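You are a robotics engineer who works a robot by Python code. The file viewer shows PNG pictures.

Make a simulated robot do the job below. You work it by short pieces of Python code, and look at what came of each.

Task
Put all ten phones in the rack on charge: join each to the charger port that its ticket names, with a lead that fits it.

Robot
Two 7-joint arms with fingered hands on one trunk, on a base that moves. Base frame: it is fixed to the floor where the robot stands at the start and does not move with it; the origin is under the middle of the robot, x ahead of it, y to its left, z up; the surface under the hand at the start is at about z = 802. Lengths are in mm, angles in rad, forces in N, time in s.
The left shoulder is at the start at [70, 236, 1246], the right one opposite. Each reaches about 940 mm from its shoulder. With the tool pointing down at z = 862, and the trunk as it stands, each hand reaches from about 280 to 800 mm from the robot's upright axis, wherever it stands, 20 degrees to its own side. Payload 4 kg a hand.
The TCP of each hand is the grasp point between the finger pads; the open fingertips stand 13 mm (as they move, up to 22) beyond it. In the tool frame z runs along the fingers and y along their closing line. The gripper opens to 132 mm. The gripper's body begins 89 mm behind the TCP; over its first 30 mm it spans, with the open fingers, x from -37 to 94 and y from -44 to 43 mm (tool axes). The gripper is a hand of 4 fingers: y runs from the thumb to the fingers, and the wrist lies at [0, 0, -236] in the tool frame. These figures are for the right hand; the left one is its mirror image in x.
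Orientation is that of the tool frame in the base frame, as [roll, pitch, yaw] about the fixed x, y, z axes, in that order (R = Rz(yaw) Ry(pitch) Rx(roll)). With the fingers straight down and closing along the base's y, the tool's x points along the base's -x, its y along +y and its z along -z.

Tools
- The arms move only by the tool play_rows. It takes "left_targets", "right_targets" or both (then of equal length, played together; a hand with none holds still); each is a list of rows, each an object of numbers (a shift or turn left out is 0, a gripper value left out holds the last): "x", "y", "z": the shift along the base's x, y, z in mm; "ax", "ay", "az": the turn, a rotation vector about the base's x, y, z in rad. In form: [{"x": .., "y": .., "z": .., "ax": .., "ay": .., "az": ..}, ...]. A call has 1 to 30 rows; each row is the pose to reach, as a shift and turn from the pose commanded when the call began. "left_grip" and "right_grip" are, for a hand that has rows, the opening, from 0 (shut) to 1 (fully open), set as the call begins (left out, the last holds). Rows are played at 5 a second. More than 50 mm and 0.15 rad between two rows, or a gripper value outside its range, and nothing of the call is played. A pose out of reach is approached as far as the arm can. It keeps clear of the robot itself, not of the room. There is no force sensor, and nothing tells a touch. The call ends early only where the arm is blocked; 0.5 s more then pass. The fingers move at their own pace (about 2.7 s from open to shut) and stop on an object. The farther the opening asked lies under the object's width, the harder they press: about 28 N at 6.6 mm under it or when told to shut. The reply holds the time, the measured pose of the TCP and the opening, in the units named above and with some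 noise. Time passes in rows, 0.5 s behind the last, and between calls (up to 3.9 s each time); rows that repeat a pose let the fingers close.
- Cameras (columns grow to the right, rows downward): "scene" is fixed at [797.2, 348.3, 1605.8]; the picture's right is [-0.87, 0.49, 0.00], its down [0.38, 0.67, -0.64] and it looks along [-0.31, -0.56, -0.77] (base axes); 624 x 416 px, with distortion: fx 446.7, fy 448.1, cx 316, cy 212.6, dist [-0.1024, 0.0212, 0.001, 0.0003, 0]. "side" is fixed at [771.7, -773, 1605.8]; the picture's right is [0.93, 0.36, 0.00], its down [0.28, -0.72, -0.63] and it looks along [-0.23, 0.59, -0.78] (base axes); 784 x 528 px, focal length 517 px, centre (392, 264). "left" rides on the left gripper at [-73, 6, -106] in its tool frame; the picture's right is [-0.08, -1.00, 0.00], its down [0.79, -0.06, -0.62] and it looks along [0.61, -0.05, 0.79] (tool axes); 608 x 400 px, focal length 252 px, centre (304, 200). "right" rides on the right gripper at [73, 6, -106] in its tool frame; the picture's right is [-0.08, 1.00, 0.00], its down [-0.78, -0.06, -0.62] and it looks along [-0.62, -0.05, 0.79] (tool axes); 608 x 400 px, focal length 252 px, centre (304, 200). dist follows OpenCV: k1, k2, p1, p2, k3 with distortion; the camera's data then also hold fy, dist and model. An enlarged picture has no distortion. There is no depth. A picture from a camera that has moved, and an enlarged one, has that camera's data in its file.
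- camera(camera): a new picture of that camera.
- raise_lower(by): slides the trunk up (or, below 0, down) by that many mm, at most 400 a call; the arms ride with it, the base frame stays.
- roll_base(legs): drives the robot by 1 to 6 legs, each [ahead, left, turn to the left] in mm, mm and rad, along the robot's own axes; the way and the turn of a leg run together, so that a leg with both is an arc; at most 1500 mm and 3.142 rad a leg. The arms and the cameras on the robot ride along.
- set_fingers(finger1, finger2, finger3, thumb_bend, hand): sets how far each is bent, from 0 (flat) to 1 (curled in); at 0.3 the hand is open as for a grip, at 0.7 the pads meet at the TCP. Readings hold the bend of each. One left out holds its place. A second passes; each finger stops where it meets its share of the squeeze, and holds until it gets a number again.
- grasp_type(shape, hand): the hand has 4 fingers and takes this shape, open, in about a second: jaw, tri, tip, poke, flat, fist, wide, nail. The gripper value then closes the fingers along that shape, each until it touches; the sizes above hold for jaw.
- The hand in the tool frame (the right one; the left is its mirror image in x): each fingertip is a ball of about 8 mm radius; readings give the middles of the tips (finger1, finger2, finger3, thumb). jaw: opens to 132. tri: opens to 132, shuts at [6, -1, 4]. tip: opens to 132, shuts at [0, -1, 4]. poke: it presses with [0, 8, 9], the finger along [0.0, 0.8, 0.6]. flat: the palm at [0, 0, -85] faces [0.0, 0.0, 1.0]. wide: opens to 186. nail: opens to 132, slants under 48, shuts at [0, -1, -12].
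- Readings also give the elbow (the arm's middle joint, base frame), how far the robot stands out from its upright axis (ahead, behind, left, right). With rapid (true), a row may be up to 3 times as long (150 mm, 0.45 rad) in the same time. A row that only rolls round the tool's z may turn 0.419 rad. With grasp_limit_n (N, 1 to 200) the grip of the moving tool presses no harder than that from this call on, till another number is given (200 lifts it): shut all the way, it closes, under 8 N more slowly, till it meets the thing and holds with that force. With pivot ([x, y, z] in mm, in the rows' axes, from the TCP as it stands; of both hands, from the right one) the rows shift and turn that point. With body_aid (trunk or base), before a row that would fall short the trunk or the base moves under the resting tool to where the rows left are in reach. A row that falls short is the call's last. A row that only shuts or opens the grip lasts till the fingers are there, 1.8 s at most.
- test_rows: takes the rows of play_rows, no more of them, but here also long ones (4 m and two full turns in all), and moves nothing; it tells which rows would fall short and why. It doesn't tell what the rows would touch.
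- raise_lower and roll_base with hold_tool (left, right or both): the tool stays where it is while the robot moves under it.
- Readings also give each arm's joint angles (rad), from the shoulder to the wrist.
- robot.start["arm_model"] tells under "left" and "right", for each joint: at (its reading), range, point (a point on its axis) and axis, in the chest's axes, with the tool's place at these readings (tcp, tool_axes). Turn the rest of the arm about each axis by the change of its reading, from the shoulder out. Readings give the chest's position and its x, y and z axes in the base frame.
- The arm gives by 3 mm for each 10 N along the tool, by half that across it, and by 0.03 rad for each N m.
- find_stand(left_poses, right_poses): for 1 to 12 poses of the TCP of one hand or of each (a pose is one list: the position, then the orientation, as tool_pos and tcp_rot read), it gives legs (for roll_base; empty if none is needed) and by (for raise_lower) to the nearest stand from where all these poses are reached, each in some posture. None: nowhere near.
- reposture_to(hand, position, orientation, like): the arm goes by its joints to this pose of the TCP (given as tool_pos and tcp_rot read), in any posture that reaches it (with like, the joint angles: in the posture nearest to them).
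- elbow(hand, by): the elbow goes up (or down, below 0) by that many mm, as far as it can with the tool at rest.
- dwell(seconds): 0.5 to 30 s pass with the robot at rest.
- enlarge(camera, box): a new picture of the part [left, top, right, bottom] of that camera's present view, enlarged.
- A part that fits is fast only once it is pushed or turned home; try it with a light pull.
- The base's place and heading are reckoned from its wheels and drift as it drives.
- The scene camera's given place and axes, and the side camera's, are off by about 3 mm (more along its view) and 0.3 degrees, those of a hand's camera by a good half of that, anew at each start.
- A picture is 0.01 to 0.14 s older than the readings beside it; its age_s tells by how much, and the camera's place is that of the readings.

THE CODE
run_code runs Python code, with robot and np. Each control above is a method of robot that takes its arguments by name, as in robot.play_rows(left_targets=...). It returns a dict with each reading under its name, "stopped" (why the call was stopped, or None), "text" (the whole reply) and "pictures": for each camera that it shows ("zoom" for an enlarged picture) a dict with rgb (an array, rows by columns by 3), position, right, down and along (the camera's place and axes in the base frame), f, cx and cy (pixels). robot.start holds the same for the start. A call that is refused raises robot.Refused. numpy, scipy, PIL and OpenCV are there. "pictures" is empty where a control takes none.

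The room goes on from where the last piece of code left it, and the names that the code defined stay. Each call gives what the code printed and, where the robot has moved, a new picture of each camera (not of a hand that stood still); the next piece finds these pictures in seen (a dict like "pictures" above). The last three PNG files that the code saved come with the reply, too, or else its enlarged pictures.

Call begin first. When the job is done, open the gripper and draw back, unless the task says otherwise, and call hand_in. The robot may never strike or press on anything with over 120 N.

Request:
begin()

```text
The code runs in /workdir/runs/start0.
t: 0.0
left_tool_pos: [552.5, 27.1, 1081.1]
left_tcp_rot: [3.14, -0.002, -3.141]
left_width: 131.8
left_shape: jaw
left_bend: [0.3, 0.3, 0.3, 0.3]
left_fingertips: [[-22.2, 73.9, 4.8], [-1.0, 73.7, 4.7], [22.9, 73.6, 5.7], [0.3, -75.5, 4.4]]
left_joint angles: [2.087, 0.166, -1.885, 1.457, -1.412, 0.529, -1.89]
left_elbow: [377.7, 261.7, 1409.6]
right_tool_pos: [398.5, -423.0, 1139.3]
right_tcp_rot: [3.139, -0.003, -3.141]
right_width: 131.7
right_shape: jaw
right_bend: [0.3, 0.3, 0.3, 0.3]
right_fingertips: [[23.2, 74.3, 5.1], [0.3, 74.7, 4.2], [-22.7, 74.0, 5.1], [-0.3, -75.5, 4.0]]
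right_joint angles: [-0.068, 2.211, 0.288, 2.046, -1.407, 0.646, 0.649]
right_elbow: [111.2, -508.4, 1459.2]
trunk travel left (down, up): [-725.0, 215.0]
robot x, y, heading: [-0.5, -2.0, 0.001]
stands out: [653.0, 288.0, 335.0, 596.0]
chest position: [3.2, -1.8, 1245.5]
chest axes: [[1.0, 0.0, -0.0031], [0.0, 1.0, 0.0015], [0.0031, -0.0015, 1.0]]
at 0 s; pictures: scene, right, left, side
```

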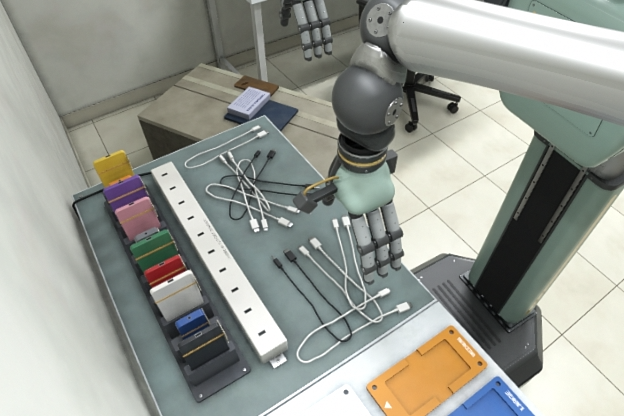

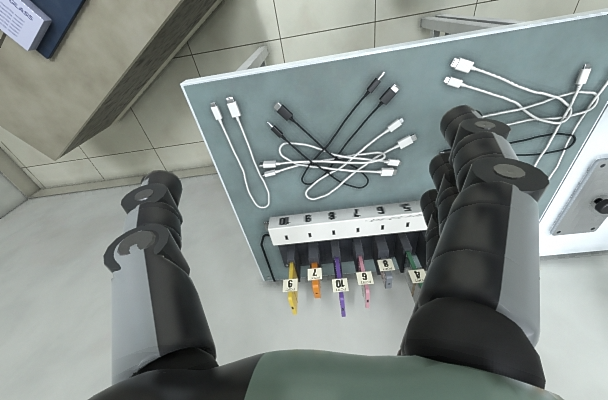

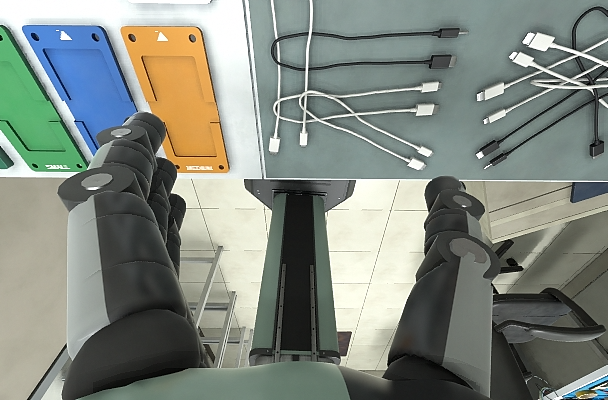

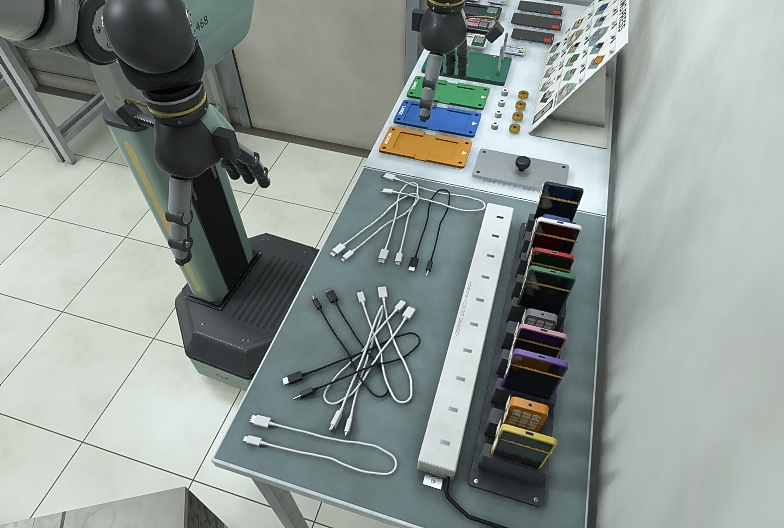

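```python
from PIL import Image
import cv2, json
print(robot.start.keys())
print(robot.start['arm_model'])
for k,v in robot.start['pictures'].items():
    print(k,{a:(b if a!='rgb' else b.shape) for a,b in v.items()})
def save(p,name):
    Image.fromarray(p['rgb']).save(name)
r=robot.enlarge(camera='side',box=[220,160,620,528]); save(r['pictures']['zoom'],'a.png'); print({a:(b if a!='rgb' else b.shape) for a,b in r['pictures']['zoom'].items()})
r=robot.enlarge(camera='right',box=[255,180,435,330]); save(r['pictures']['zoom'],'b.png')
r=robot.enlarge(camera='scene',box=[60,110,440,410]); save(r['pictures']['zoom'],'c.png')
```

```text
dict_keys(['stopped', 'text', 't', 'left_tool_pos', 'left_tcp_rot', 'left_width', 'left_shape', 'left_bend', 'left_fingertips', 'left_joint angles', 'left_elbow', 'right_tool_pos', 'right_tcp_rot', 'right_width', 'right_shape', 'right_bend', 'right_fingertips', 'right_joint angles', 'right_elbow', 'trunk travel left (down, up)', 'robot x, y, heading', 'stands out', 'chest position', 'chest axes', 'pictures', 'arm_model'])
{'left': {'at': [2.08706, 0.16616, -1.88583, 1.457, -1.41215, 0.52849, -1.88949], 'range': [[-1.15192, 2.96706], [-0.40143, 2.56563], [-2.56563, 2.56563], [0.03491, 2.51327], [-1.46608, 1.46608], [-2.00713, 2.00713], [-3.00197, 3.00197]], 'point': [[66.1, 164.1, 0.2], [66.1, 237.3, 0.1], [155.3, 254.6, 51.1], [372.6, 265.6, 164.1], [506.3, 18.3, 142.9], [544.2, 30.6, 75.3], [544.5, 30.5, 20.3]], 'axis': [[0.0, -1.0, 0.0015], [-0.4964, 0.0013, 0.8681], [-0.8562, -0.1661, -0.4893], [0.4275, 0.3043, -0.8513], [-0.8177, -0.2715, -0.5076], [-0.3133, 0.9497, -0.0033], [-0.0049, 0.0019, 1.0]], 'slides': [False, False, False, False, False, False, False], 'tcp': [545.4, 30.1, -161.1], 'tool_axes': [[-1.0, 0.0, -0.0049], [0.0, 1.0,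 -0.0019], [0.0049, -0.0019, -1.0]]}, 'right': {'at': [-0.06877, 2.21098, 0.2878, 2.04622, -1.40604, 0.6463, 0.64944], 'range': [[-1.15192, 2.96706], [-0.40143, 2.56563], [-2.56563, 2.56563], [0.03491, 2.51327], [-1.46608, 1.46608], [-2.00713, 2.00713], [-3.00197, 3.00197]], 'point': [[66.1, -160.4, 0.7], [66.1, -233.7, 0.8], [70.2, -317.2, 63.1], [110.2, -506.6, 213.4], [362.3, -381.5, 196.7], [391.2, -419.3, 134.3], [391.5, -419.4, 79.3]], 'axis': [[0.0, -1.0, 0.0015], [-0.9978, 0.0001, 0.0656], [0.0392, -0.8012, 0.5972], [-0.2328, 0.5739, 0.7852], [0.4796, -0.6346, 0.606], [0.7964, 0.6048, 0.003], [0.0053, -0.002, -1.0]], 'slides': [False, False, False, False, False, False, False], 'tcp': [392.4, -419.8, -102.0], 'tool_axes': [[-1.0, 0.0, -0.0053], [0.0, 1.0, -0.002], [0.0053, -0.002, -1.0]]}}
scene {'position': array([ 797.2,  348.3, 1605.8]), 'right': array([-0.8722,  0.4892,  0.    ]), 'down': array([ 0.3752,  0.669 , -0.6416]), 'along': array([-0.3139, -0.5596, -0.767 ]), 'f': 446.7, 'cx': 316.0, 'cy': 212.6, 'fy': 448.1, 'dist': array([-0.1024,  0.0212,  0.001 ,  0.0003,  0.    ]), 'model': 'radial', 'age_s': 0.024, 'rgb': (416, 624, 3)}
right {'position': array([ 327.1, -416.9, 1247. ]), 'right': array([0.0776, 0.997 , 0.0024]), 'down': array([ 0.7855, -0.0626,  0.6158]), 'along': array([ 0.614 , -0.0459, -0.7879]), 'f': 252.4, 'cx': 304.0, 'cy': 200.0, 'age_s': 0.038, 'rgb': (400, 608, 3)}
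left {'position': array([ 625.7,   33.8, 1186.6]), 'right': array([ 0.0766, -0.9971, -0.0023]), 'down': array([-0.7841, -0.0617,  0.6175]), 'along': array([-0.6158, -0.0455, -0.7865]), 'f': 252.4, 'cx': 304.0, 'cy': 200.0, 'age_s': 0.045, 'rgb': (400, 608, 3)}
side {'position': array([ 771.7, -773. , 1605.8]), 'right': array([0.9324, 0.3613, 0.    ]), 'down': array([ 0.281 , -0.725 , -0.6288]), 'along': array([-0.2272,  0.5863, -0.7775]), 'f': 517.2, 'cx': 392.0, 'cy': 264.0, 'age_s': 0.022, 'rgb': (528, 784, 3)}
{'position': array([ 771.7, -773. , 1605.8]), 'right': array([0.9324, 0.3613, 0.    ]), 'down': array([ 0.281 , -0.725 , -0.6288]), 'along': array([-0.2272,  0.5863, -0.7775]), 'f': 742.0, 'cx': 351.8, 'cy': 149.2, 'age_s': 0.022, 'rgb': (528, 784, 3)}
at 0 s; pictures: a.png, b.png, c.png
```

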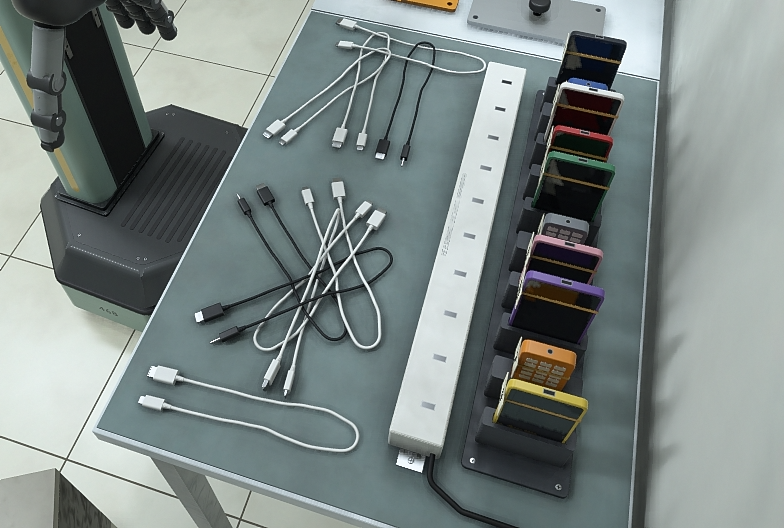

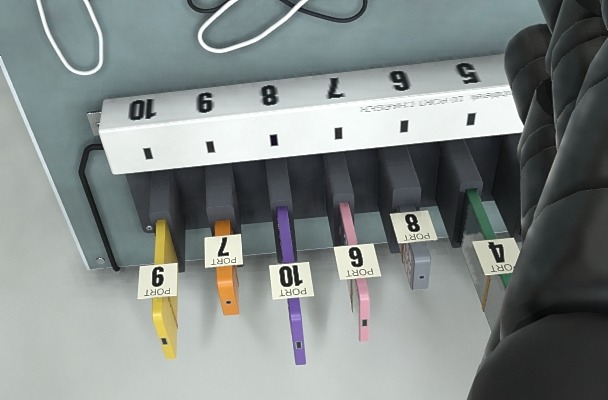

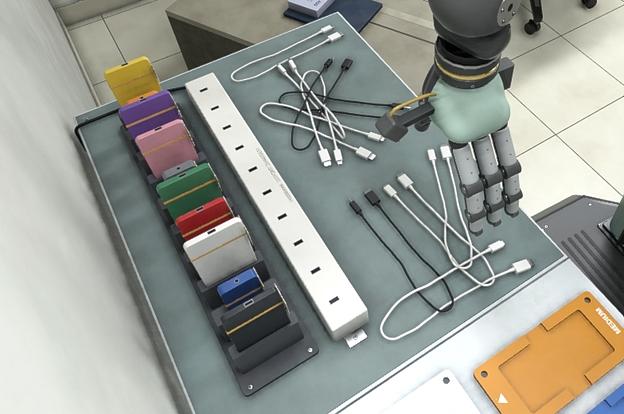

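```python
import time
def zoom(cam,box,name):
    r=robot.enlarge(camera=cam,box=box); p=r['pictures']['zoom']; save(p,name); return p
t0=time.time()
z1=zoom('side',[270,270,435,440],'a.png')
z2=zoom('side',[320,160,500,290],'b.png')
z3=zoom('side',[470,290,610,470],'c.png')
print(time.time()-t0)
```

```text
6.237939119338989
at 0 s; pictures: a.png, b.png, c.png
```

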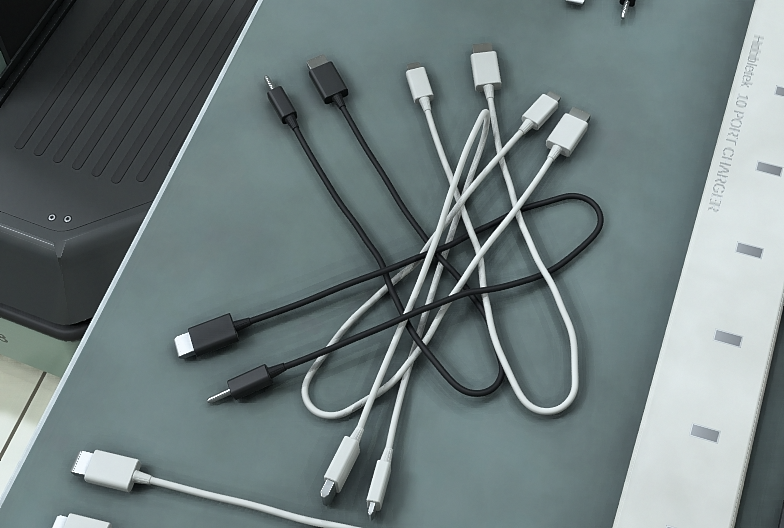

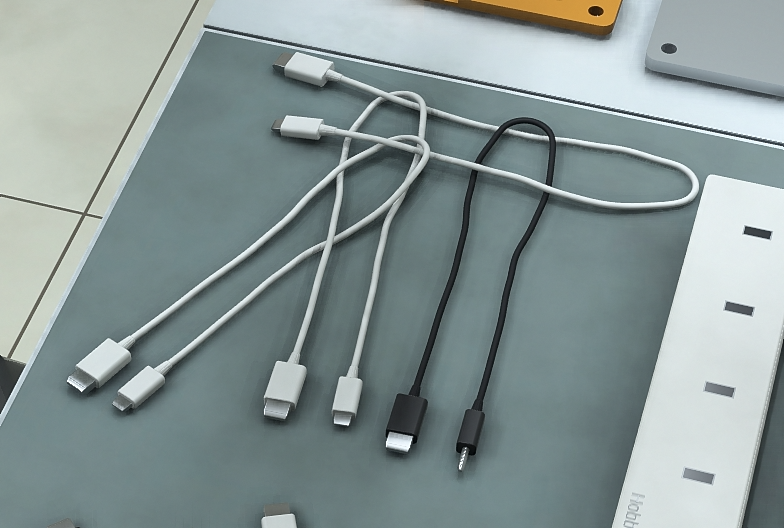

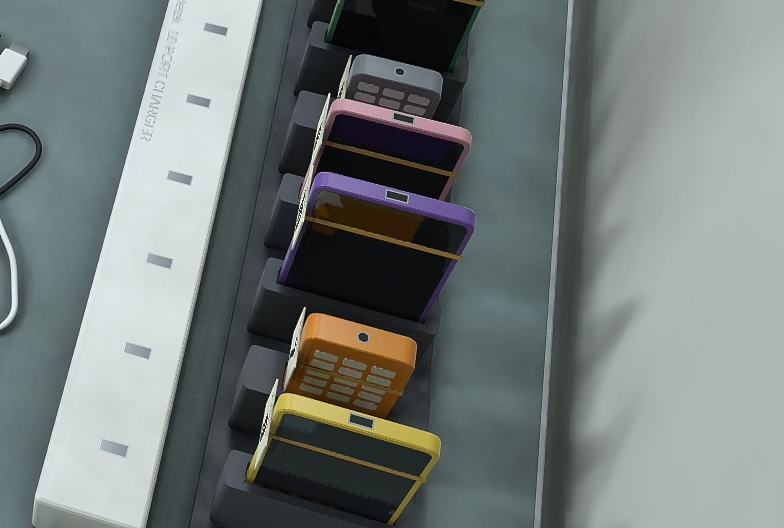

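```python
from scipy.spatial.transform import Rotation as Rot
from scipy.optimize import least_squares
np.set_printoptions(precision=2,suppress=True,linewidth=150)
def ray(p,u,v):
    if 'dist' in p and p['dist'] is not None:
        K=np.array([[p['f'],0,p['cx']],[0,p.get('fy',p['f']),p['cy']],[0,0,1.]])
        a,b=cv2.undistortPoints(np.array([[[u,v]]],float),K,np.array(p['dist']))[0,0]
    else:
        a,b=(u-p['cx'])/p['f'],(v-p['cy'])/p['f']
    d=np.array(p['along'])+a*np.array(p['right'])+b*np.array(p['down'])
    return np.array(p['position'],float),d/np.linalg.norm(d)
def onz(p,u,v,z):
    o,d=ray(p,u,v); return o+d*(z-o[2])/d[2]
def proj(p,X):
    X=np.asarray(X,float)-p['position']
    a=X@p['right']/(X@p['along']); b=X@p['down']/(X@p['along'])
    if 'dist' in p and p['dist'] is not None:
        k1,k2,p1,p2,k3=p['dist']; r2=a*a+b*b; s=1+k1*r2+k2*r2*r2+k3*r2**3
        a,b=a*s+2*p1*a*b+p2*(r2+2*a*a), b*s+p1*(r2+2*b*b)+2*p2*a*b
        return np.stack([p['cx']+p['f']*a,p['cy']+p['fy']*b],-1)
    return np.stack([p['cx']+p['f']*a,p['cy']+p['f']*b],-1)
def tri(*obs):
    A=np.zeros((3,3));b=np.zeros(3);rs=[]
    for p,u,v in obs:
        o,d=ray(p,u,v);M=np.eye(3)-np.outer(d,d);A+=M;b+=M@o;rs.append((o,M))
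    X=np.linalg.solve(A,b)
    return X,[round(float(np.linalg.norm(M@(X-o))),2) for o,M in rs]
S0=robot.start['pictures']
sd,sc=S0['side'],S0['scene']
print('port10',tri((sd,445,442),(sc,173,188)))
print('port1',tri((sd,499,217),(sc,262,334)))
print('yellow',tri((sd,526,434),(sc,109,153)))
print('black',tri((sd,563,186),(sc,203,338)))
for n,(u,v) in dict(c1=(213,461),c2=(364,168),c3=(606,215),c4=(588,527)).items(): print(n,onz(sd,u,v,802))
z1=zoom('side',[490,170,620,340],'a.png')
z2=zoom('scene',[120,220,280,400],'b.png')
z3=zoom('scene',[80,140,230,280],'c.png')
```

```text
port10 (array([ 741.95, -473.58,  809.88]), [1.77, 1.77])
port1 (array([710.36,  -4.61, 844.13]), [1.92, 1.92])
yellow (array([ 842.43, -485.25,  964.58]), [1.18, 1.18])
black (array([808.61,   7.22, 952.34]), [0.13, 0.13])
c1 [ 421.68 -626.7   802.  ]
c2 [370.48  80.1  802.  ]
c3 [919.46 127.71 802.  ]
c4 [ 968.78 -513.27  802.  ]
at 0 s; pictures: a.png, b.png, c.png
```

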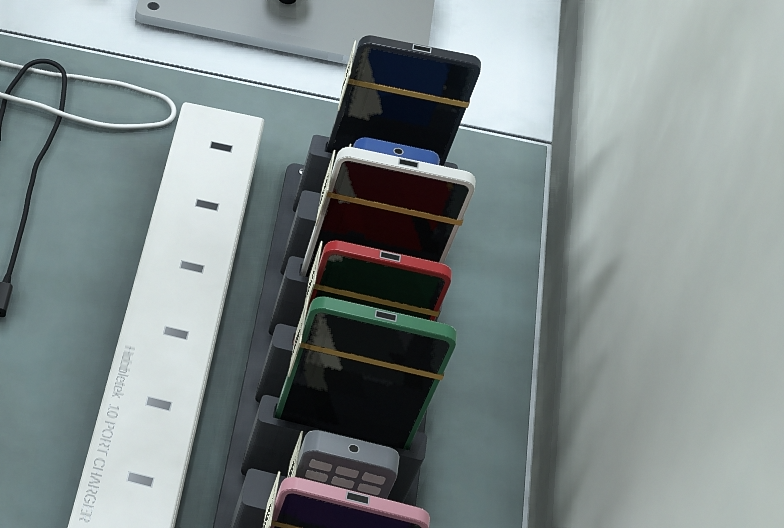

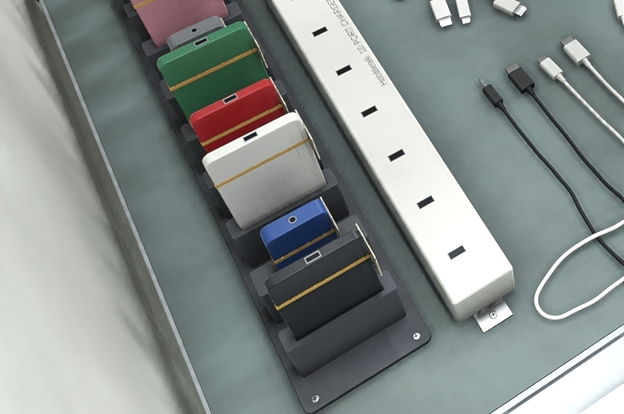

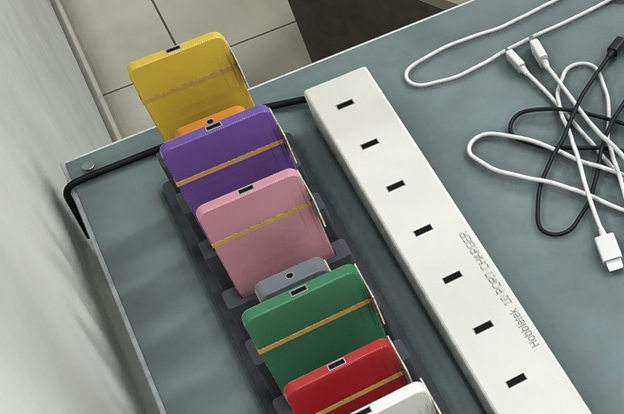

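```python
ST=dict(robot.start)
def upd(r):
    for k,v in r.items():
        if k not in('pictures',): ST[k]=v
    if r.get('stopped'): print('STOPPED:',r['stopped'])
    return r
def pos(h): return np.array(ST[h+'_tool_pos'],float)
def rot(h): return Rot.from_euler('xyz',ST[h+'_tcp_rot']).as_matrix()
def rpy(R): return [float(a) for a in Rot.from_matrix(R).as_euler('xyz')]
def mkrows(dp,rv,step=40,astep=0.12,n=None):
    dp=np.array(dp,float);rv=np.array(rv,float)
    if n is None: n=max(1,int(np.ceil(max(np.linalg.norm(dp)/step,np.linalg.norm(rv)/astep))))
    return [dict(zip(['x','y','z','ax','ay','az'],map(float,np.r_[dp,rv]*(i+1)/n))) for i in range(n)]
def rel(h,dp=(0,0,0),rv=(0,0,0),step=40,astep=0.12,hold=0,grip=None,**kw):
    dp=np.array(dp,float);rv=np.array(rv,float)
    n=max(1,int(np.ceil(max(np.linalg.norm(dp)/step,np.linalg.norm(rv)/astep))))
    k=int(np.ceil((n+hold)/30))
    for i in range(k):
        rows=mkrows(dp/k,rv/k,n=int(np.ceil(n/k)))
        if i==k-1: rows+= [rows[-1]]*min(hold,30-len(rows))
        a={h+'_targets':rows}
        if grip is not None and i==0: a[h+'_grip']=float(grip)
        r=upd(robot.play_rows(**a,**kw))
        if r.get('stopped'): break
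    return r
def goto(h,p=None,R=None,**kw):
    dp=np.zeros(3) if p is None else np.array(p,float)-pos(h)
    rv=np.zeros(3) if R is None else Rot.from_matrix(R@rot(h).T).as_rotvec()
    return rel(h,dp,rv,**kw)
def show(h):
    print(h,'pos',pos(h),'rpy',np.round(ST[h+'_tcp_rot'],3),'w',ST[h+'_width'],'q',np.round(ST[h+'_joint angles'],2),'elb',ST[h+'_elbow'],'t',ST['t'])
t0=time.time()
r=rel('right',(70,230,0)); print(time.time()-t0); print(r['text']); print(r['pictures'].keys())
z=zoom('right',[200,130,440,330],'a.png')
Image.open('a.png').rotate(180).save('a.png')
```

```text
3.2850093841552734
t: 2.6
left_tool_pos: [552.3, 27.3, 1080.8]
left_tcp_rot: [3.14, -0.002, -3.141]
left_width: 131.8
left_shape: jaw
left_bend: [0.3, 0.3, 0.3, 0.3]
left_fingertips: [[-22.2, 73.9, 4.8], [-1.0, 73.7, 4.7], [22.9, 73.6, 5.7], [0.3, -75.5, 4.4]]
left_joint angles: [2.087, 0.164, -1.885, 1.457, -1.414, 0.529, -1.887]
left_elbow: [377.8, 261.8, 1408.9]
right_tool_pos: [468.7, -189.6, 1142.3]
right_tcp_rot: [3.139, -0.003, -3.141]
right_width: 131.7
right_shape: jaw
right_bend: [0.3, 0.3, 0.3, 0.3]
right_fingertips: [[23.2, 74.3, 5.1], [0.3, 74.7, 4.2], [-22.7, 74.0, 5.1], [-0.3, -75.5, 4.0]]
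right_joint angles: [-0.609, 2.559, 0.96, 1.983, -1.255, 0.698, 1.265]
right_elbow: [259.7, -404.8, 1485.3]
right joints allow a turn about the tool's z of: [1.745, -4.189]
trunk travel left (down, up): [-725.0, 215.0]
robot x, y, heading: [-0.5, -2.0, 0.001]
stands out: [653.0, 288.0, 336.0, 486.0]
chest position: [4.5, 0.1, 1246.1]
chest axes: [[1.0, 0.0001, -0.0036], [-0.0001, 1.0, 0.0007], [0.0036, -0.0007, 1.0]]
dict_keys([])
at 3 s; pictures: scene, right, side, a.png
```

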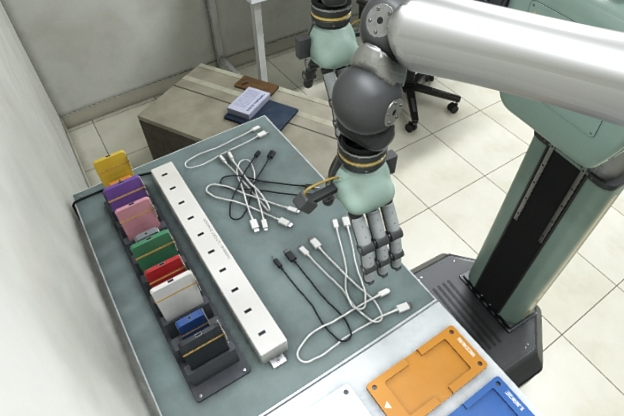

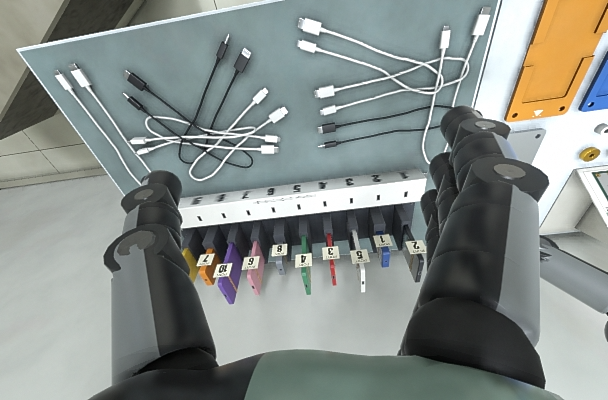

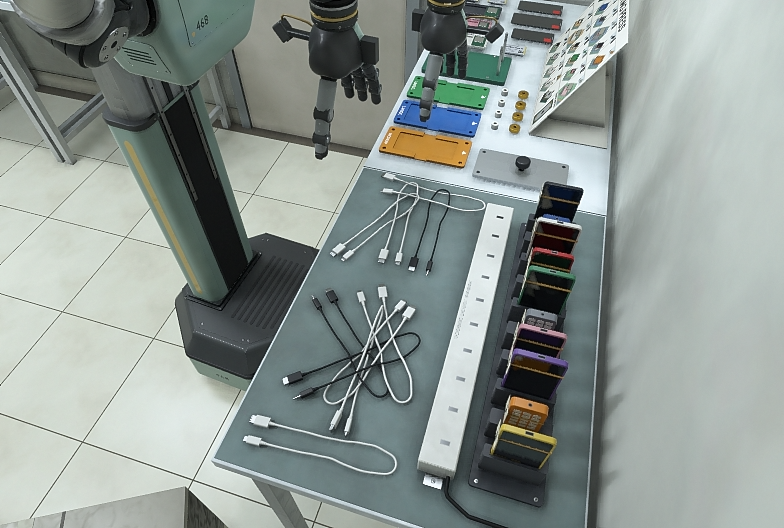

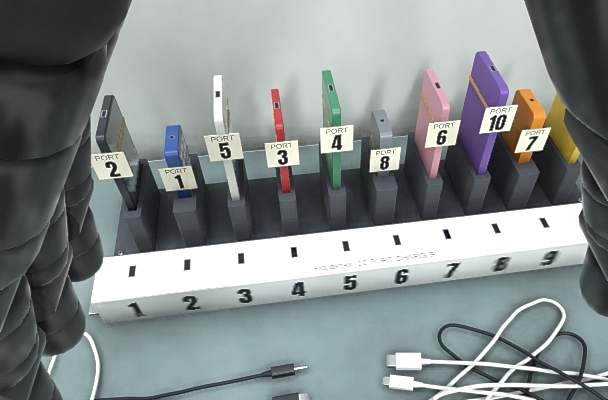

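```python
def grip(h,g,hold=1,**kw):
    a={h+'_targets':[{'x':0.}]*hold,h+'_grip':float(g)}
    return upd(robot.play_rows(**a,**kw))
def fing(h): print(h,ST[h+'_shape'],'w',ST[h+'_width'],'bend',ST[h+'_bend'],'tips',ST[h+'_fingertips'],'t',ST['t'])
upd(robot.grasp_type(shape='nail',hand='right')); fing('right')
for g in (0.6,0.36,0.25,0.18,0.12):
    grip('right',g,hold=3); fing('right')
z=zoom('side',[260,0,420,170],'a.png')
z=zoom('scene',[280,0,400,120],'b.png')
z=zoom('right',[204,100,404,300],'c.png')
```

```text
right nail w 131.8 bend [0.01, 0.3, 0.01, 0.25] tips [[22.7, 102.4, -12.1], [0.3, 74.7, 4.2], [-22.6, 102.0, -11.6], [0.1, -76.3, 3.2]] t 3.5
right nail w 79.7 bend [0.01, 0.46, 0.01, 0.46] tips [[22.9, 102.4, -11.7], [-0.1, 46.8, 5.0], [-22.7, 103.7, -12.0], [-0.4, -49.3, 3.7]] t 5.7
right nail w 48.2 bend [0.01, 0.59, 0.01, 0.42] tips [[23.0, 104.1, -13.6], [0.3, 31.3, -10.3], [-23.0, 102.8, -13.2], [-0.1, -32.9, -12.6]] t 7.5
right nail w 31.8 bend [0.02, 0.65, 0.02, 0.5] tips [[23.3, 100.7, -9.8], [0.0, 24.2, -10.8], [-22.6, 100.3, -10.1], [-0.1, -26.4, -11.1]] t 8.8
right nail w 24.0 bend [0.01, 0.68, 0.01, 0.51] tips [[22.3, 103.2, -12.6], [0.2, 20.0, -11.6], [-23.3, 102.8, -11.7], [0.2, -21.2, -13.5]] t 10.4
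right nail w 14.2 bend [0.01, 0.71, 0.01, 0.55] tips [[22.3, 103.2, -12.6], [-0.7, 15.6, -10.6], [-23.3, 102.8, -11.7], [-0.2, -17.8, -11.9]] t 11.8
at 12 s; pictures: scene, right, side, a.png, b.png, c.png
```

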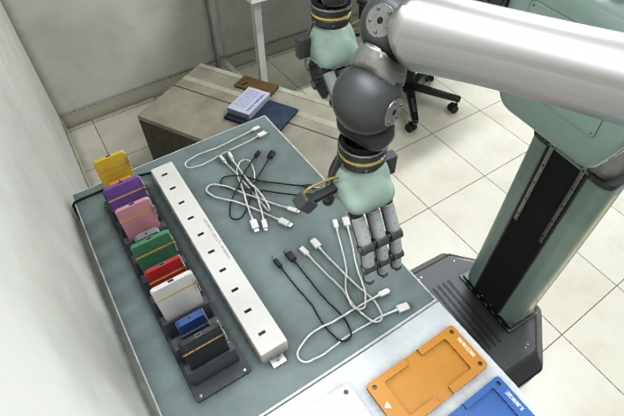

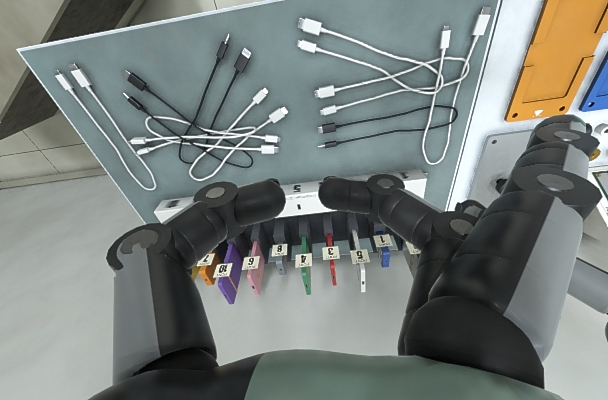

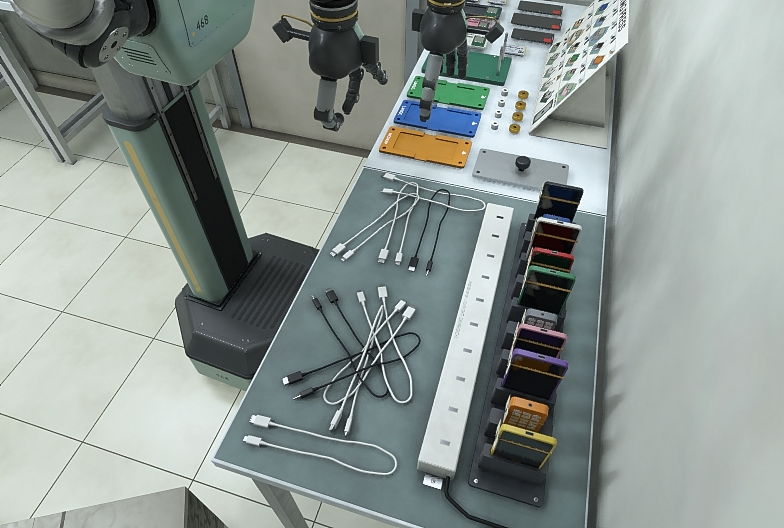

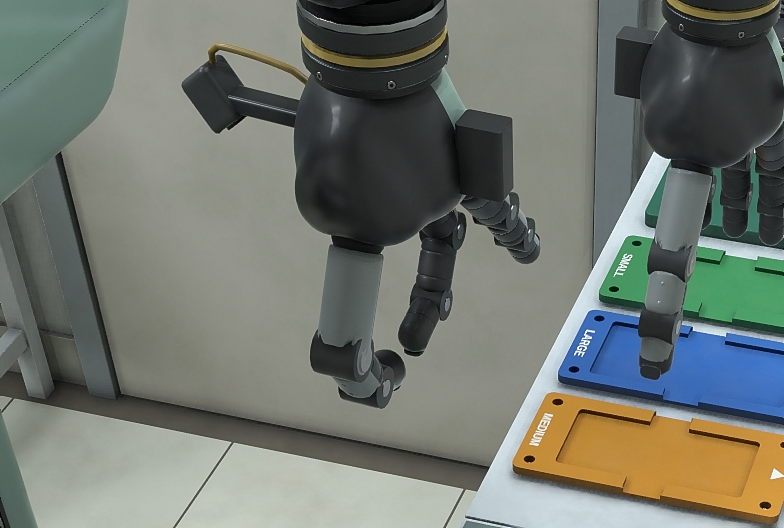

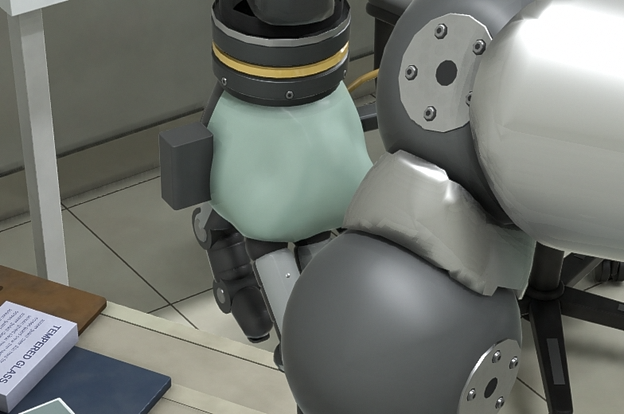

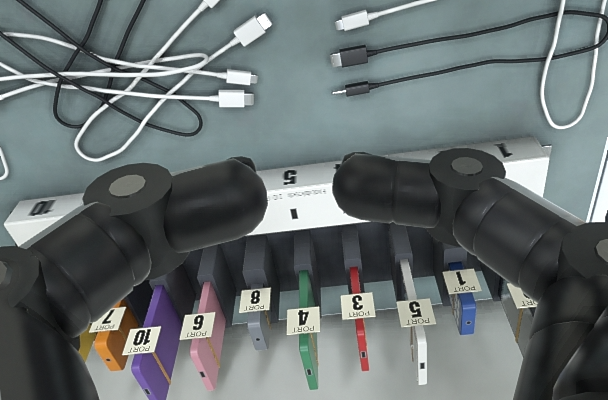

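```python
z=zoom('side',[300,70,400,150],'a1.png')
r=upd(robot.set_fingers(finger1=1.0,finger3=1.0,hand='right')); fing('right')
upd(robot.dwell(seconds=2)); fing('right')
z=zoom('side',[280,30,420,170],'a2.png')
p=robot.camera(camera='right')['pictures']['right']; save(p,'a3.png')
upd(robot.grasp_type(shape='tip',hand='right')); fing('right')
grip('right',0.1,hold=8); fing('right')
z=zoom('side',[280,40,420,180],'a4.png')
z=zoom('right',[204,100,404,300],'a5.png')
upd(robot.grasp_type(shape='tri',hand='right')); fing('right')
grip('right',0.1,hold=8); fing('right')
z=zoom('side',[280,40,420,180],'a6.png')
def mont(names,out,cols=2,size=(784,528)):
    ims=[Image.open(n).convert('RGB').resize(size) if isinstance(n,str) else Image.fromarray(n['rgb'] if isinstance(n,dict) else n).resize(size) for n in names]
    rows=(len(ims)+cols-1)//cols
    M=Image.new('RGB',(size[0]*cols,size[1]*rows))
    for i,im in enumerate(ims): M.paste(im,((i%cols)*size[0],(i//cols)*size[1]))
    M.save(out)
mont(['a1.png','a2.png'],'m1.png');mont(['a3.png','a5.png'],'m2.png');mont(['a4.png','a6.png'],'m3.png')
```

```text
right fingers w 63.9 bend [0.41, 0.71, 0.41, 0.54] tips [[22.8, 53.6, 11.3], [-0.7, 15.6, -10.6], [-22.5, 54.4, 10.7], [-0.2, -17.8, -11.9]] t 13.1
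right fingers w 8.0 bend [0.85, 0.71, 0.85, 0.5] tips [[22.9, -17.5, -13.2], [-0.7, 15.6, -10.6], [-23.3, -17.2, -13.1], [-0.2, -17.8, -11.9]] t 15.1
right tip w 131.0 bend [0.11, 0.31, 0.11, 0.32] tips [[22.8, 94.0, -4.5], [0.3, 71.6, 5.4], [-23.5, 94.0, -4.1], [0.4, -73.2, 4.0]] t 16.0
right tip w 12.9 bend [0.02, 0.66, 0.02, 0.66] tips [[22.8, 102.7, -12.4], [-1.1, 13.8, 5.0], [-23.2, 101.8, -12.1], [-0.5, -16.4, 3.7]] t 19.9
right tri w 131.9 bend [0.29, 0.31, 0.02, 0.32] tips [[22.1, 74.7, 5.0], [-0.1, 72.0, 6.1], [-23.2, 101.8, -12.1], [-0.5, -72.0, 5.4]] t 20.8
right tri w 13.1 bend [0.66, 0.66, 0.01, 0.66] tips [[22.8, 13.8, 3.9], [0.2, 13.1, 5.6], [-23.2, 101.8, -12.1], [-0.1, -16.1, 4.3]] t 24.8
at 25 s; pictures: scene, side, m1.png, m2.png, m3.png
```

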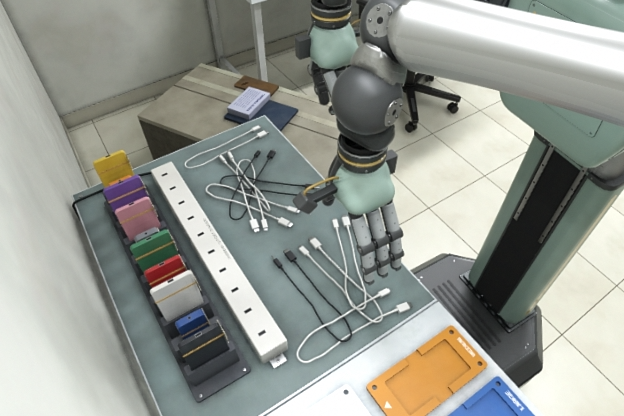

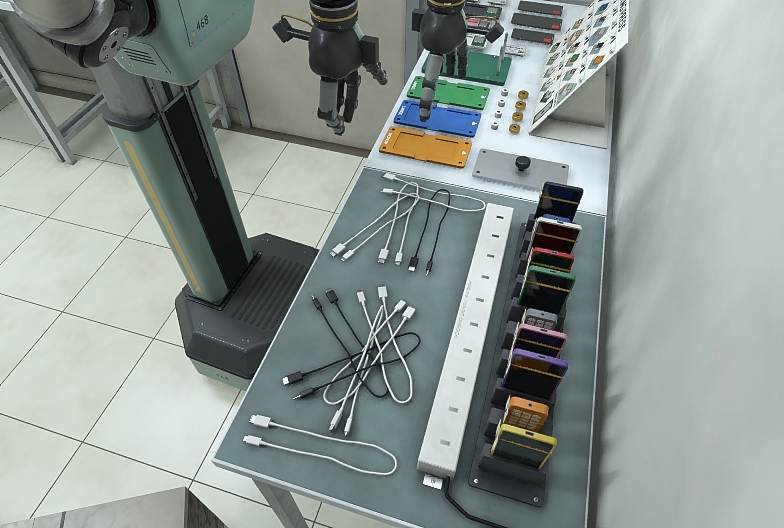

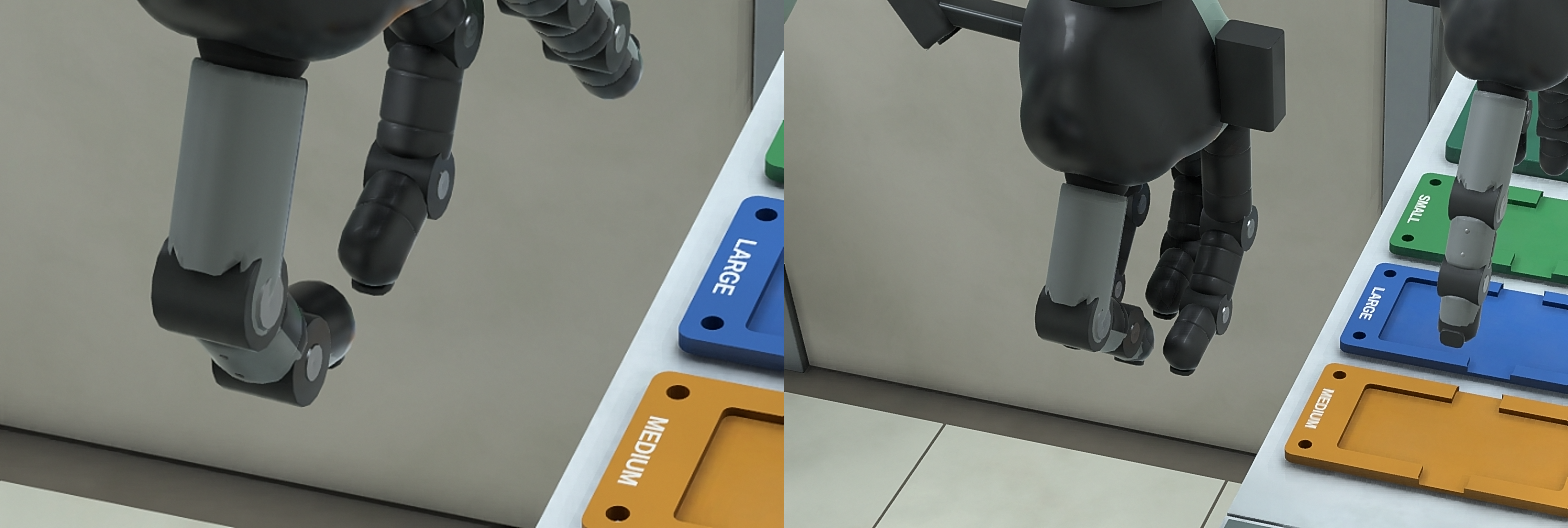

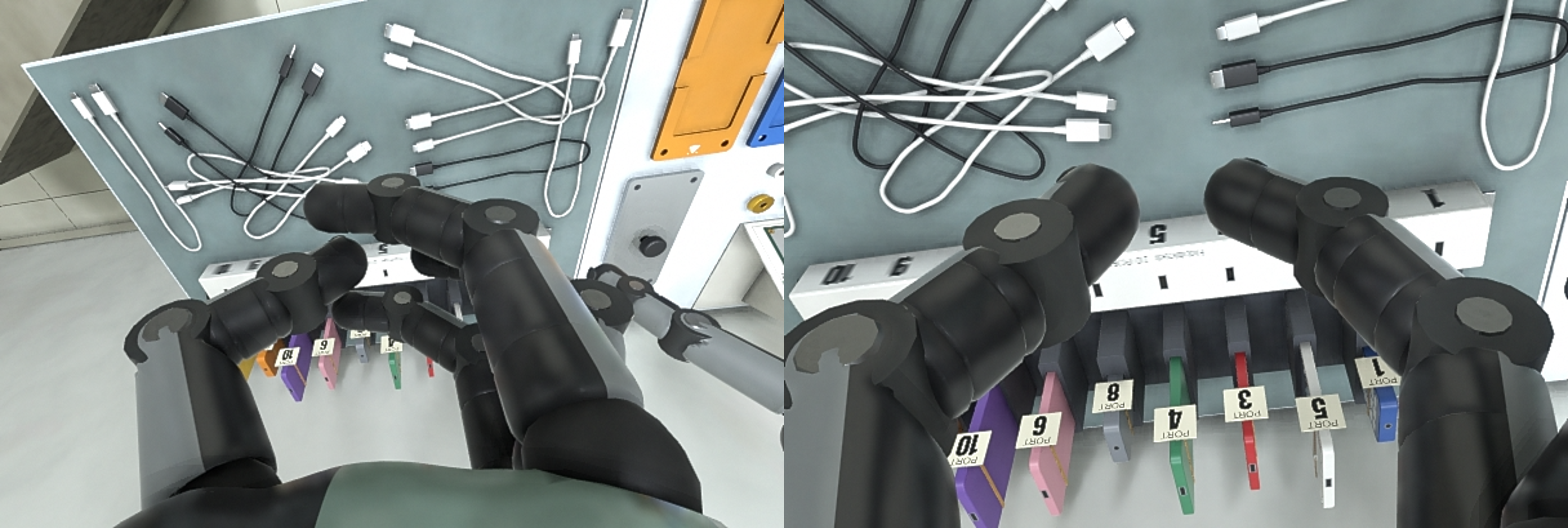

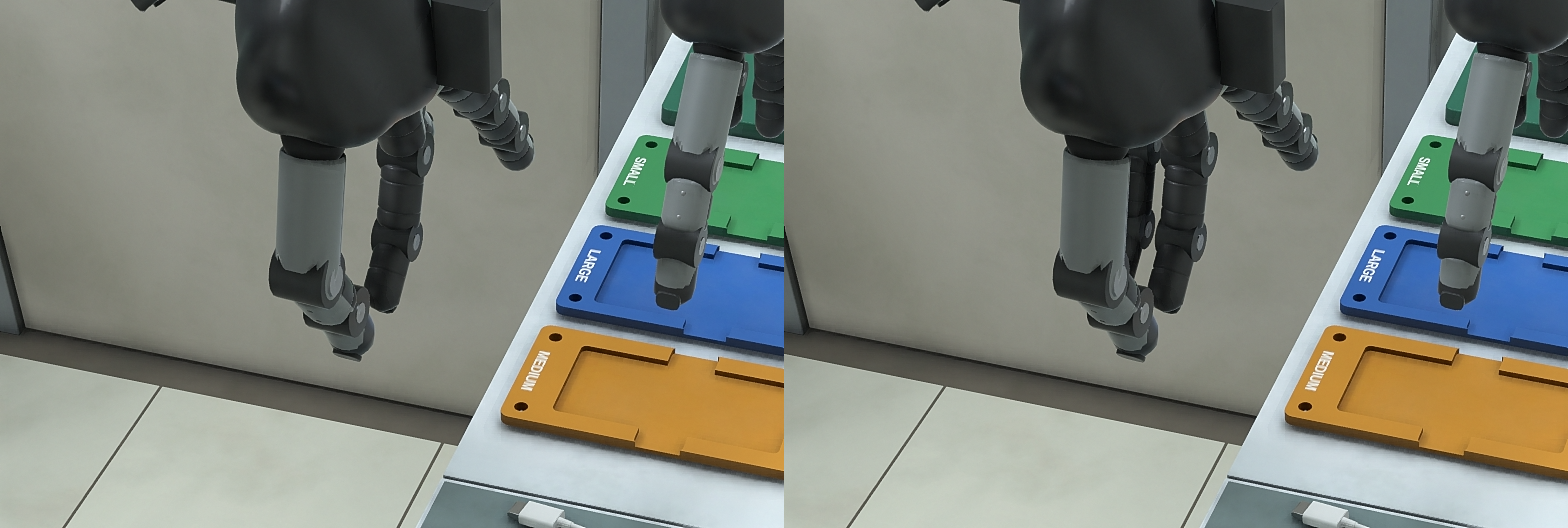

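```python
AM=robot.start['arm_model']
class Arm:
    def __init__(s,h):
        m=AM[h]; s.h=h; s.q0=np.array(m['at']); s.lim=np.array(m['range']); s.P=np.array(m['point']); s.A=np.array(m['axis']); s.A/=np.linalg.norm(s.A,axis=1)[:,None]
        s.tcp=np.array(m['tcp']); T=np.array(m['tool_axes']).T; u,_,v=np.linalg.svd(T); s.T=u@v
    def fk(s,q,full=False):
        R=np.eye(3);t=np.zeros(3);Ps=[];As=[]
        for i in range(7):
            Ps.append(R@s.P[i]+t);As.append(R@s.A[i])
            Ri=cv2.Rodrigues(s.A[i]*(q[i]-s.q0[i]))[0]
            t=t+R@(s.P[i]-Ri@s.P[i]);R=R@Ri
        if full: return R@s.tcp+t,R@s.T,np.array(Ps),np.array(As)
        return R@s.tcp+t,R@s.T
    def ik(s,p,R,q,iters=80,mid=0.05):
        q=np.array(q,float);qm=s.lim.mean(1);hw=(s.lim[:,1]-s.lim[:,0])/2
        for k in range(iters):
            pp,RR,Ps,As=s.fk(q,True)
            e=np.r_[(p-pp)/300,cv2.Rodrigues(R@RR.T)[0].ravel()]
            J=np.r_[np.cross(As,pp-Ps).T/300,As.T]
            x=(q-qm)/hw
            W=1/(1+20*np.abs(x)**8)
            Jp=(W[:,None]*J.T)@np.linalg.inv((J*W)@J.T+1e-3*np.eye(6))
            dq=Jp@e+(np.eye(7)-Jp@J)@(-mid*x**5*hw)*(k<iters-10)
            dq*=min(1,0.4/max(np.abs(dq).max(),1e-9))
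            q=np.clip(q+dq,s.lim[:,0],s.lim[:,1])
        pp,RR=s.fk(q)
        err=np.linalg.norm(p-pp)+300*np.linalg.norm(cv2.Rodrigues(R@RR.T)[0])
        return q,err,float(np.min(np.minimum(q-s.lim[:,0],s.lim[:,1]-q)))
ARM={h:Arm(h) for h in('left','right')}
def chest():
    C=np.array(ST['chest axes']).T; u,_,v=np.linalg.svd(C); return np.array(ST['chest position']),u@v
for h in ARM:
    c,C=chest(); p,R=ARM[h].fk(ST[h+'_joint angles']); print(h,C@p+c,pos(h),Rot.from_matrix(C@R@rot(h).T).as_rotvec())
LE={'A':[(261,420),(253,440),(290,428)],'B':[(293,378),(305,392),(330,366)],'C':[(332,297),(317,302),(345,318)],'D':[(382,292),(362,296),(386,315)],'E':[(409,313),(400,305),(392,335)],
'F':[(337,418),(349,425),(347,395)],'G':[(338,249),(349,254),(365,228)],'H':[(383,256),(399,256),(390,235)],'I':[(413,263),(429,266),(420,238)],'J':[(391,177),(388,190),(410,183)]}
for k,v in LE.items():
    P=[onz(sd,u,w,806) for u,w in v]; d=P[0]-P[2]; print(k,P[0][:2],P[1][:2],'dir deg',np.degrees(np.arctan2(d[1],d[0])).round())
upd(robot.grasp_type(shape='tip',hand='right'))
```

```text
left [ 548.58   29.74 1083.02] [ 552.4   27.3 1080.8] [-0. -0. -0.]
right [ 464.32 -188.14 1143.22] [ 468.8 -189.7 1142.2] [-0. -0.  0.]
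A [ 458.61 -544.67] [ 463.42 -577.39] dir deg -174.0
B [ 471.6  -461.03] [ 502.14 -476.35] dir deg -139.0
C [ 461.18 -285.73] [ 439.85 -306.31] dir deg 141.0
D [ 545.01 -240.75] [ 513.17 -263.1 ] dir deg 120.0
E [ 609.34 -267.09] [ 587.54 -256.38] dir deg 77.0
F [ 570.51 -497.75] [ 593.17 -501.34] dir deg -88.0
G [ 421.24 -172.99] [ 447.58 -177.05] dir deg -111.0
H [ 513.59 -157.11] [ 543.64 -145.47] dir deg -83.0
I [ 576.06 -152.38] [ 608.23 -148.13] dir deg -82.0
J [442.76  69.46] [452.24  26.46] dir deg 176.0
at 26 s; pictures: scene, right, side
```

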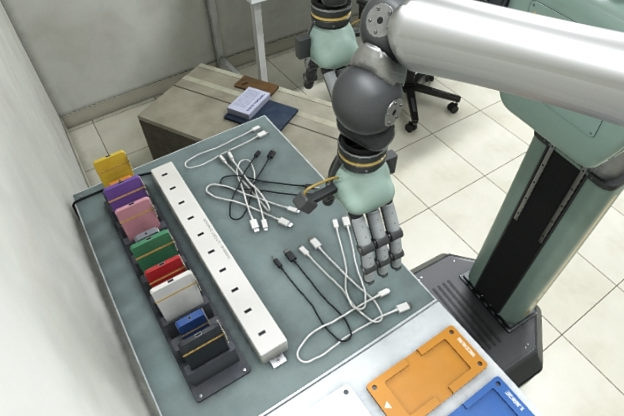

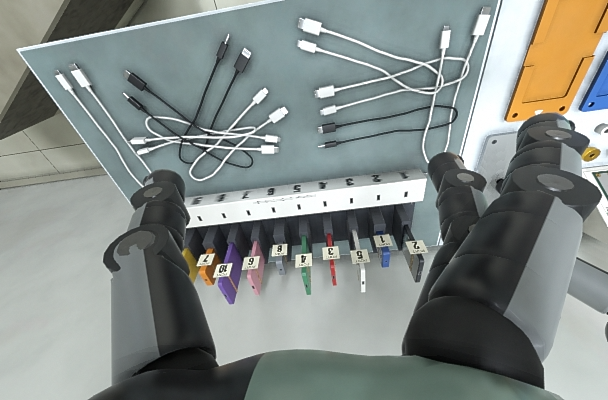

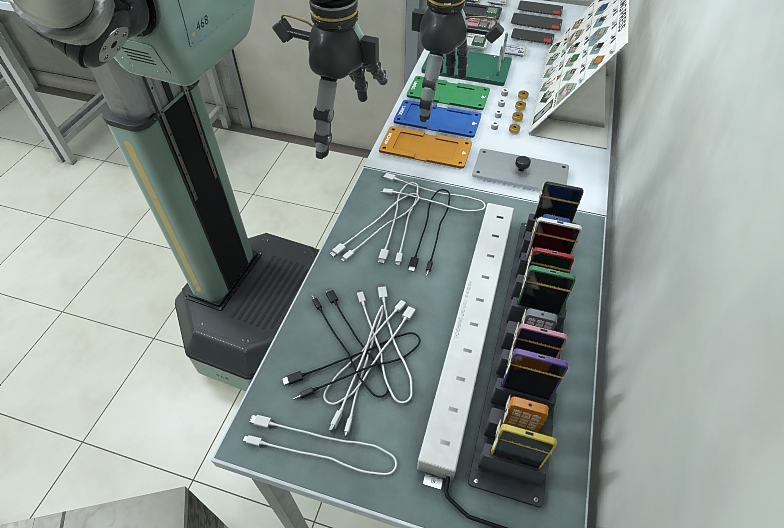

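```python
Z=np.array([0,0,1.]);X=np.array([1.,0,0]);Y=np.array([0,1.,0])
def Rz(a): return Rot.from_rotvec(Z*np.radians(a)).as_matrix()
def Ry(a): return Rot.from_rotvec(Y*np.radians(a)).as_matrix()
def Rx(a): return Rot.from_rotvec(X*np.radians(a)).as_matrix()
R0=np.diag([-1.,1,-1])
def test(h,rows):
    r=robot.test_rows(**{h+'_targets':rows}); print(r['text'][:600]); return r
test('right',[dict(x=0,y=-150,z=0,az=1.5),dict(x=0,y=-150,z=0,az=3.1)])
r=rel('right',(0,-150,0),(0,0,np.pi*0.999)); show('right')
Rv=Ry(-38)@Rz(180)@R0
print(Rv)
dp=np.array([780,-420,1030])-pos('right'); rv=Rot.from_matrix(Rv@rot('right').T).as_rotvec()
test('right',mkrows(dp,rv,n=3))
```

```text
every row is in reach
right fingertips at the last pose, as now bent (base frame): [[487.0, -443.0, 1150.0], [465.0, -415.0, 1135.0], [441.0, -443.0, 1152.0], [471.0, -267.0, 1137.0]]
right pos [ 468.3 -341.6 1140.7] rpy [-3.14 -0.   -0.  ] w 131.1 q [-0.35  2.42  0.49  1.95 -1.21  0.71 -2.26] elb [190.1, -453.1, 1492.5] t 31.7
[[ 0.79 -0.    0.62]
 [-0.   -1.    0.  ]
 [ 0.62 -0.   -0.79]]
every row is in reach
right fingertips at the last pose, as now bent (base frame): [[791.0, -522.0, 1053.0], [783.0, -494.0, 1026.0], [754.0, -522.0, 1025.0], [782.0, -345.0, 1027.0]]
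at 32 s; pictures: scene, right, side
```

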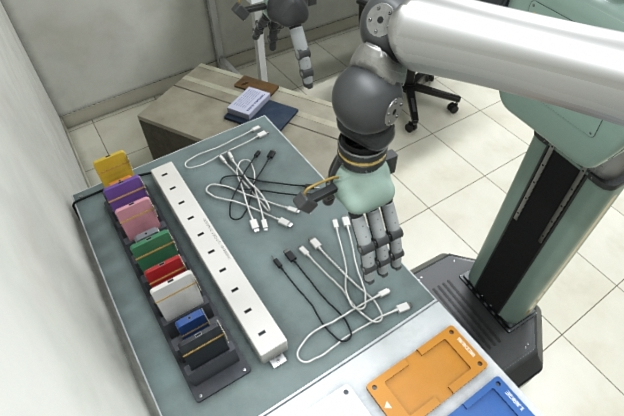

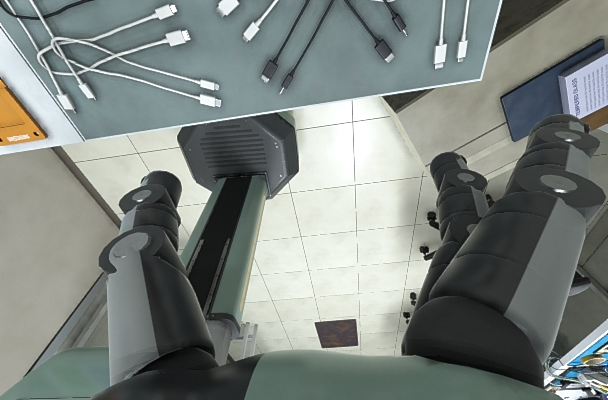

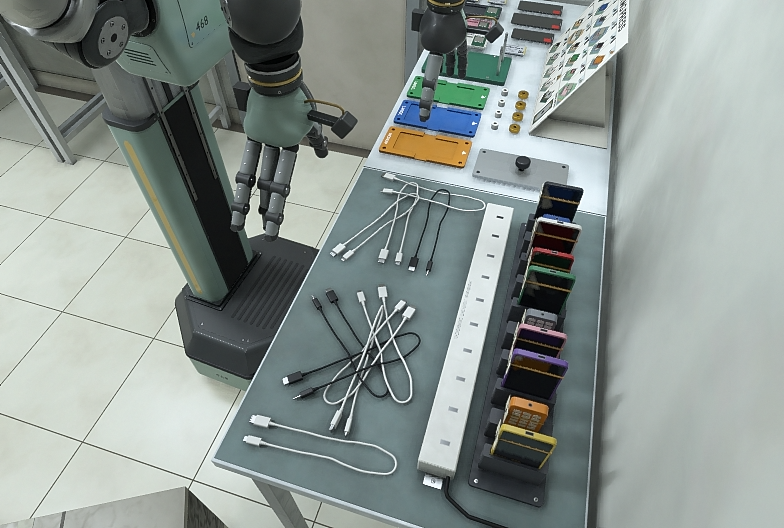

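```python
def snap(cam,box=None,name=None):
    if box is None: p=robot.camera(camera=cam)['pictures'][cam]
    else: p=robot.enlarge(camera=cam,box=[float(b) for b in box])['pictures']['zoom']
    p=dict(p); p['cam']=cam
    if cam in('left','right'): p['tp']=pos(cam); p['tR']=rot(cam)
    if name: save(p,name)
    return p
goto('right',[780,-430,1030],Rv); upd(robot.dwell(seconds=1)); show('right')
r=robot.camera(camera='right'); print(r.keys()); print(r['text'][:200])
V=[]
p=snap('right',name='a.png'); print(p['position'],p['along'])
z=snap('right',[184,80,424,280],'b.png'); print({a:(b if a!='rgb' else b.shape) for a,b in z.items()})
```

```text
right pos [ 780.1 -430.9 1030.2] rpy [-3.14 -0.67 -0.  ] w 131.1 q [-1.    2.41  0.57  1.3  -0.51  0.16 -2.44] elb [312.8, -454.0, 1367.9] t 35.1
dict_keys(['stopped', 'text', 'taken', 'pictures'])
taken
[ 772.2 -437.1 1158.7] [ 0.    0.05 -1.  ]
{'position': array([ 772.2, -437.1, 1158.7]), 'right': array([-0.06, -1.  , -0.05]), 'down': array([-1.  ,  0.06,  0.  ]), 'along': array([ 0.  ,  0.05, -1.  ]), 'f': 504.8, 'cx': 304.0, 'cy': 240.0, 'age_s': 0.041, 'rgb': (400, 608, 3), 'cam': 'right', 'tp': array([ 780.1, -430.9, 1030.2]), 'tR': array([[ 0.79,  0.  ,  0.62],
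       [-0.  , -1.  ,  0.  ],
       [ 0.62, -0.  , -0.79]])}
at 35 s; pictures: scene, right, side, a.png, b.png
```

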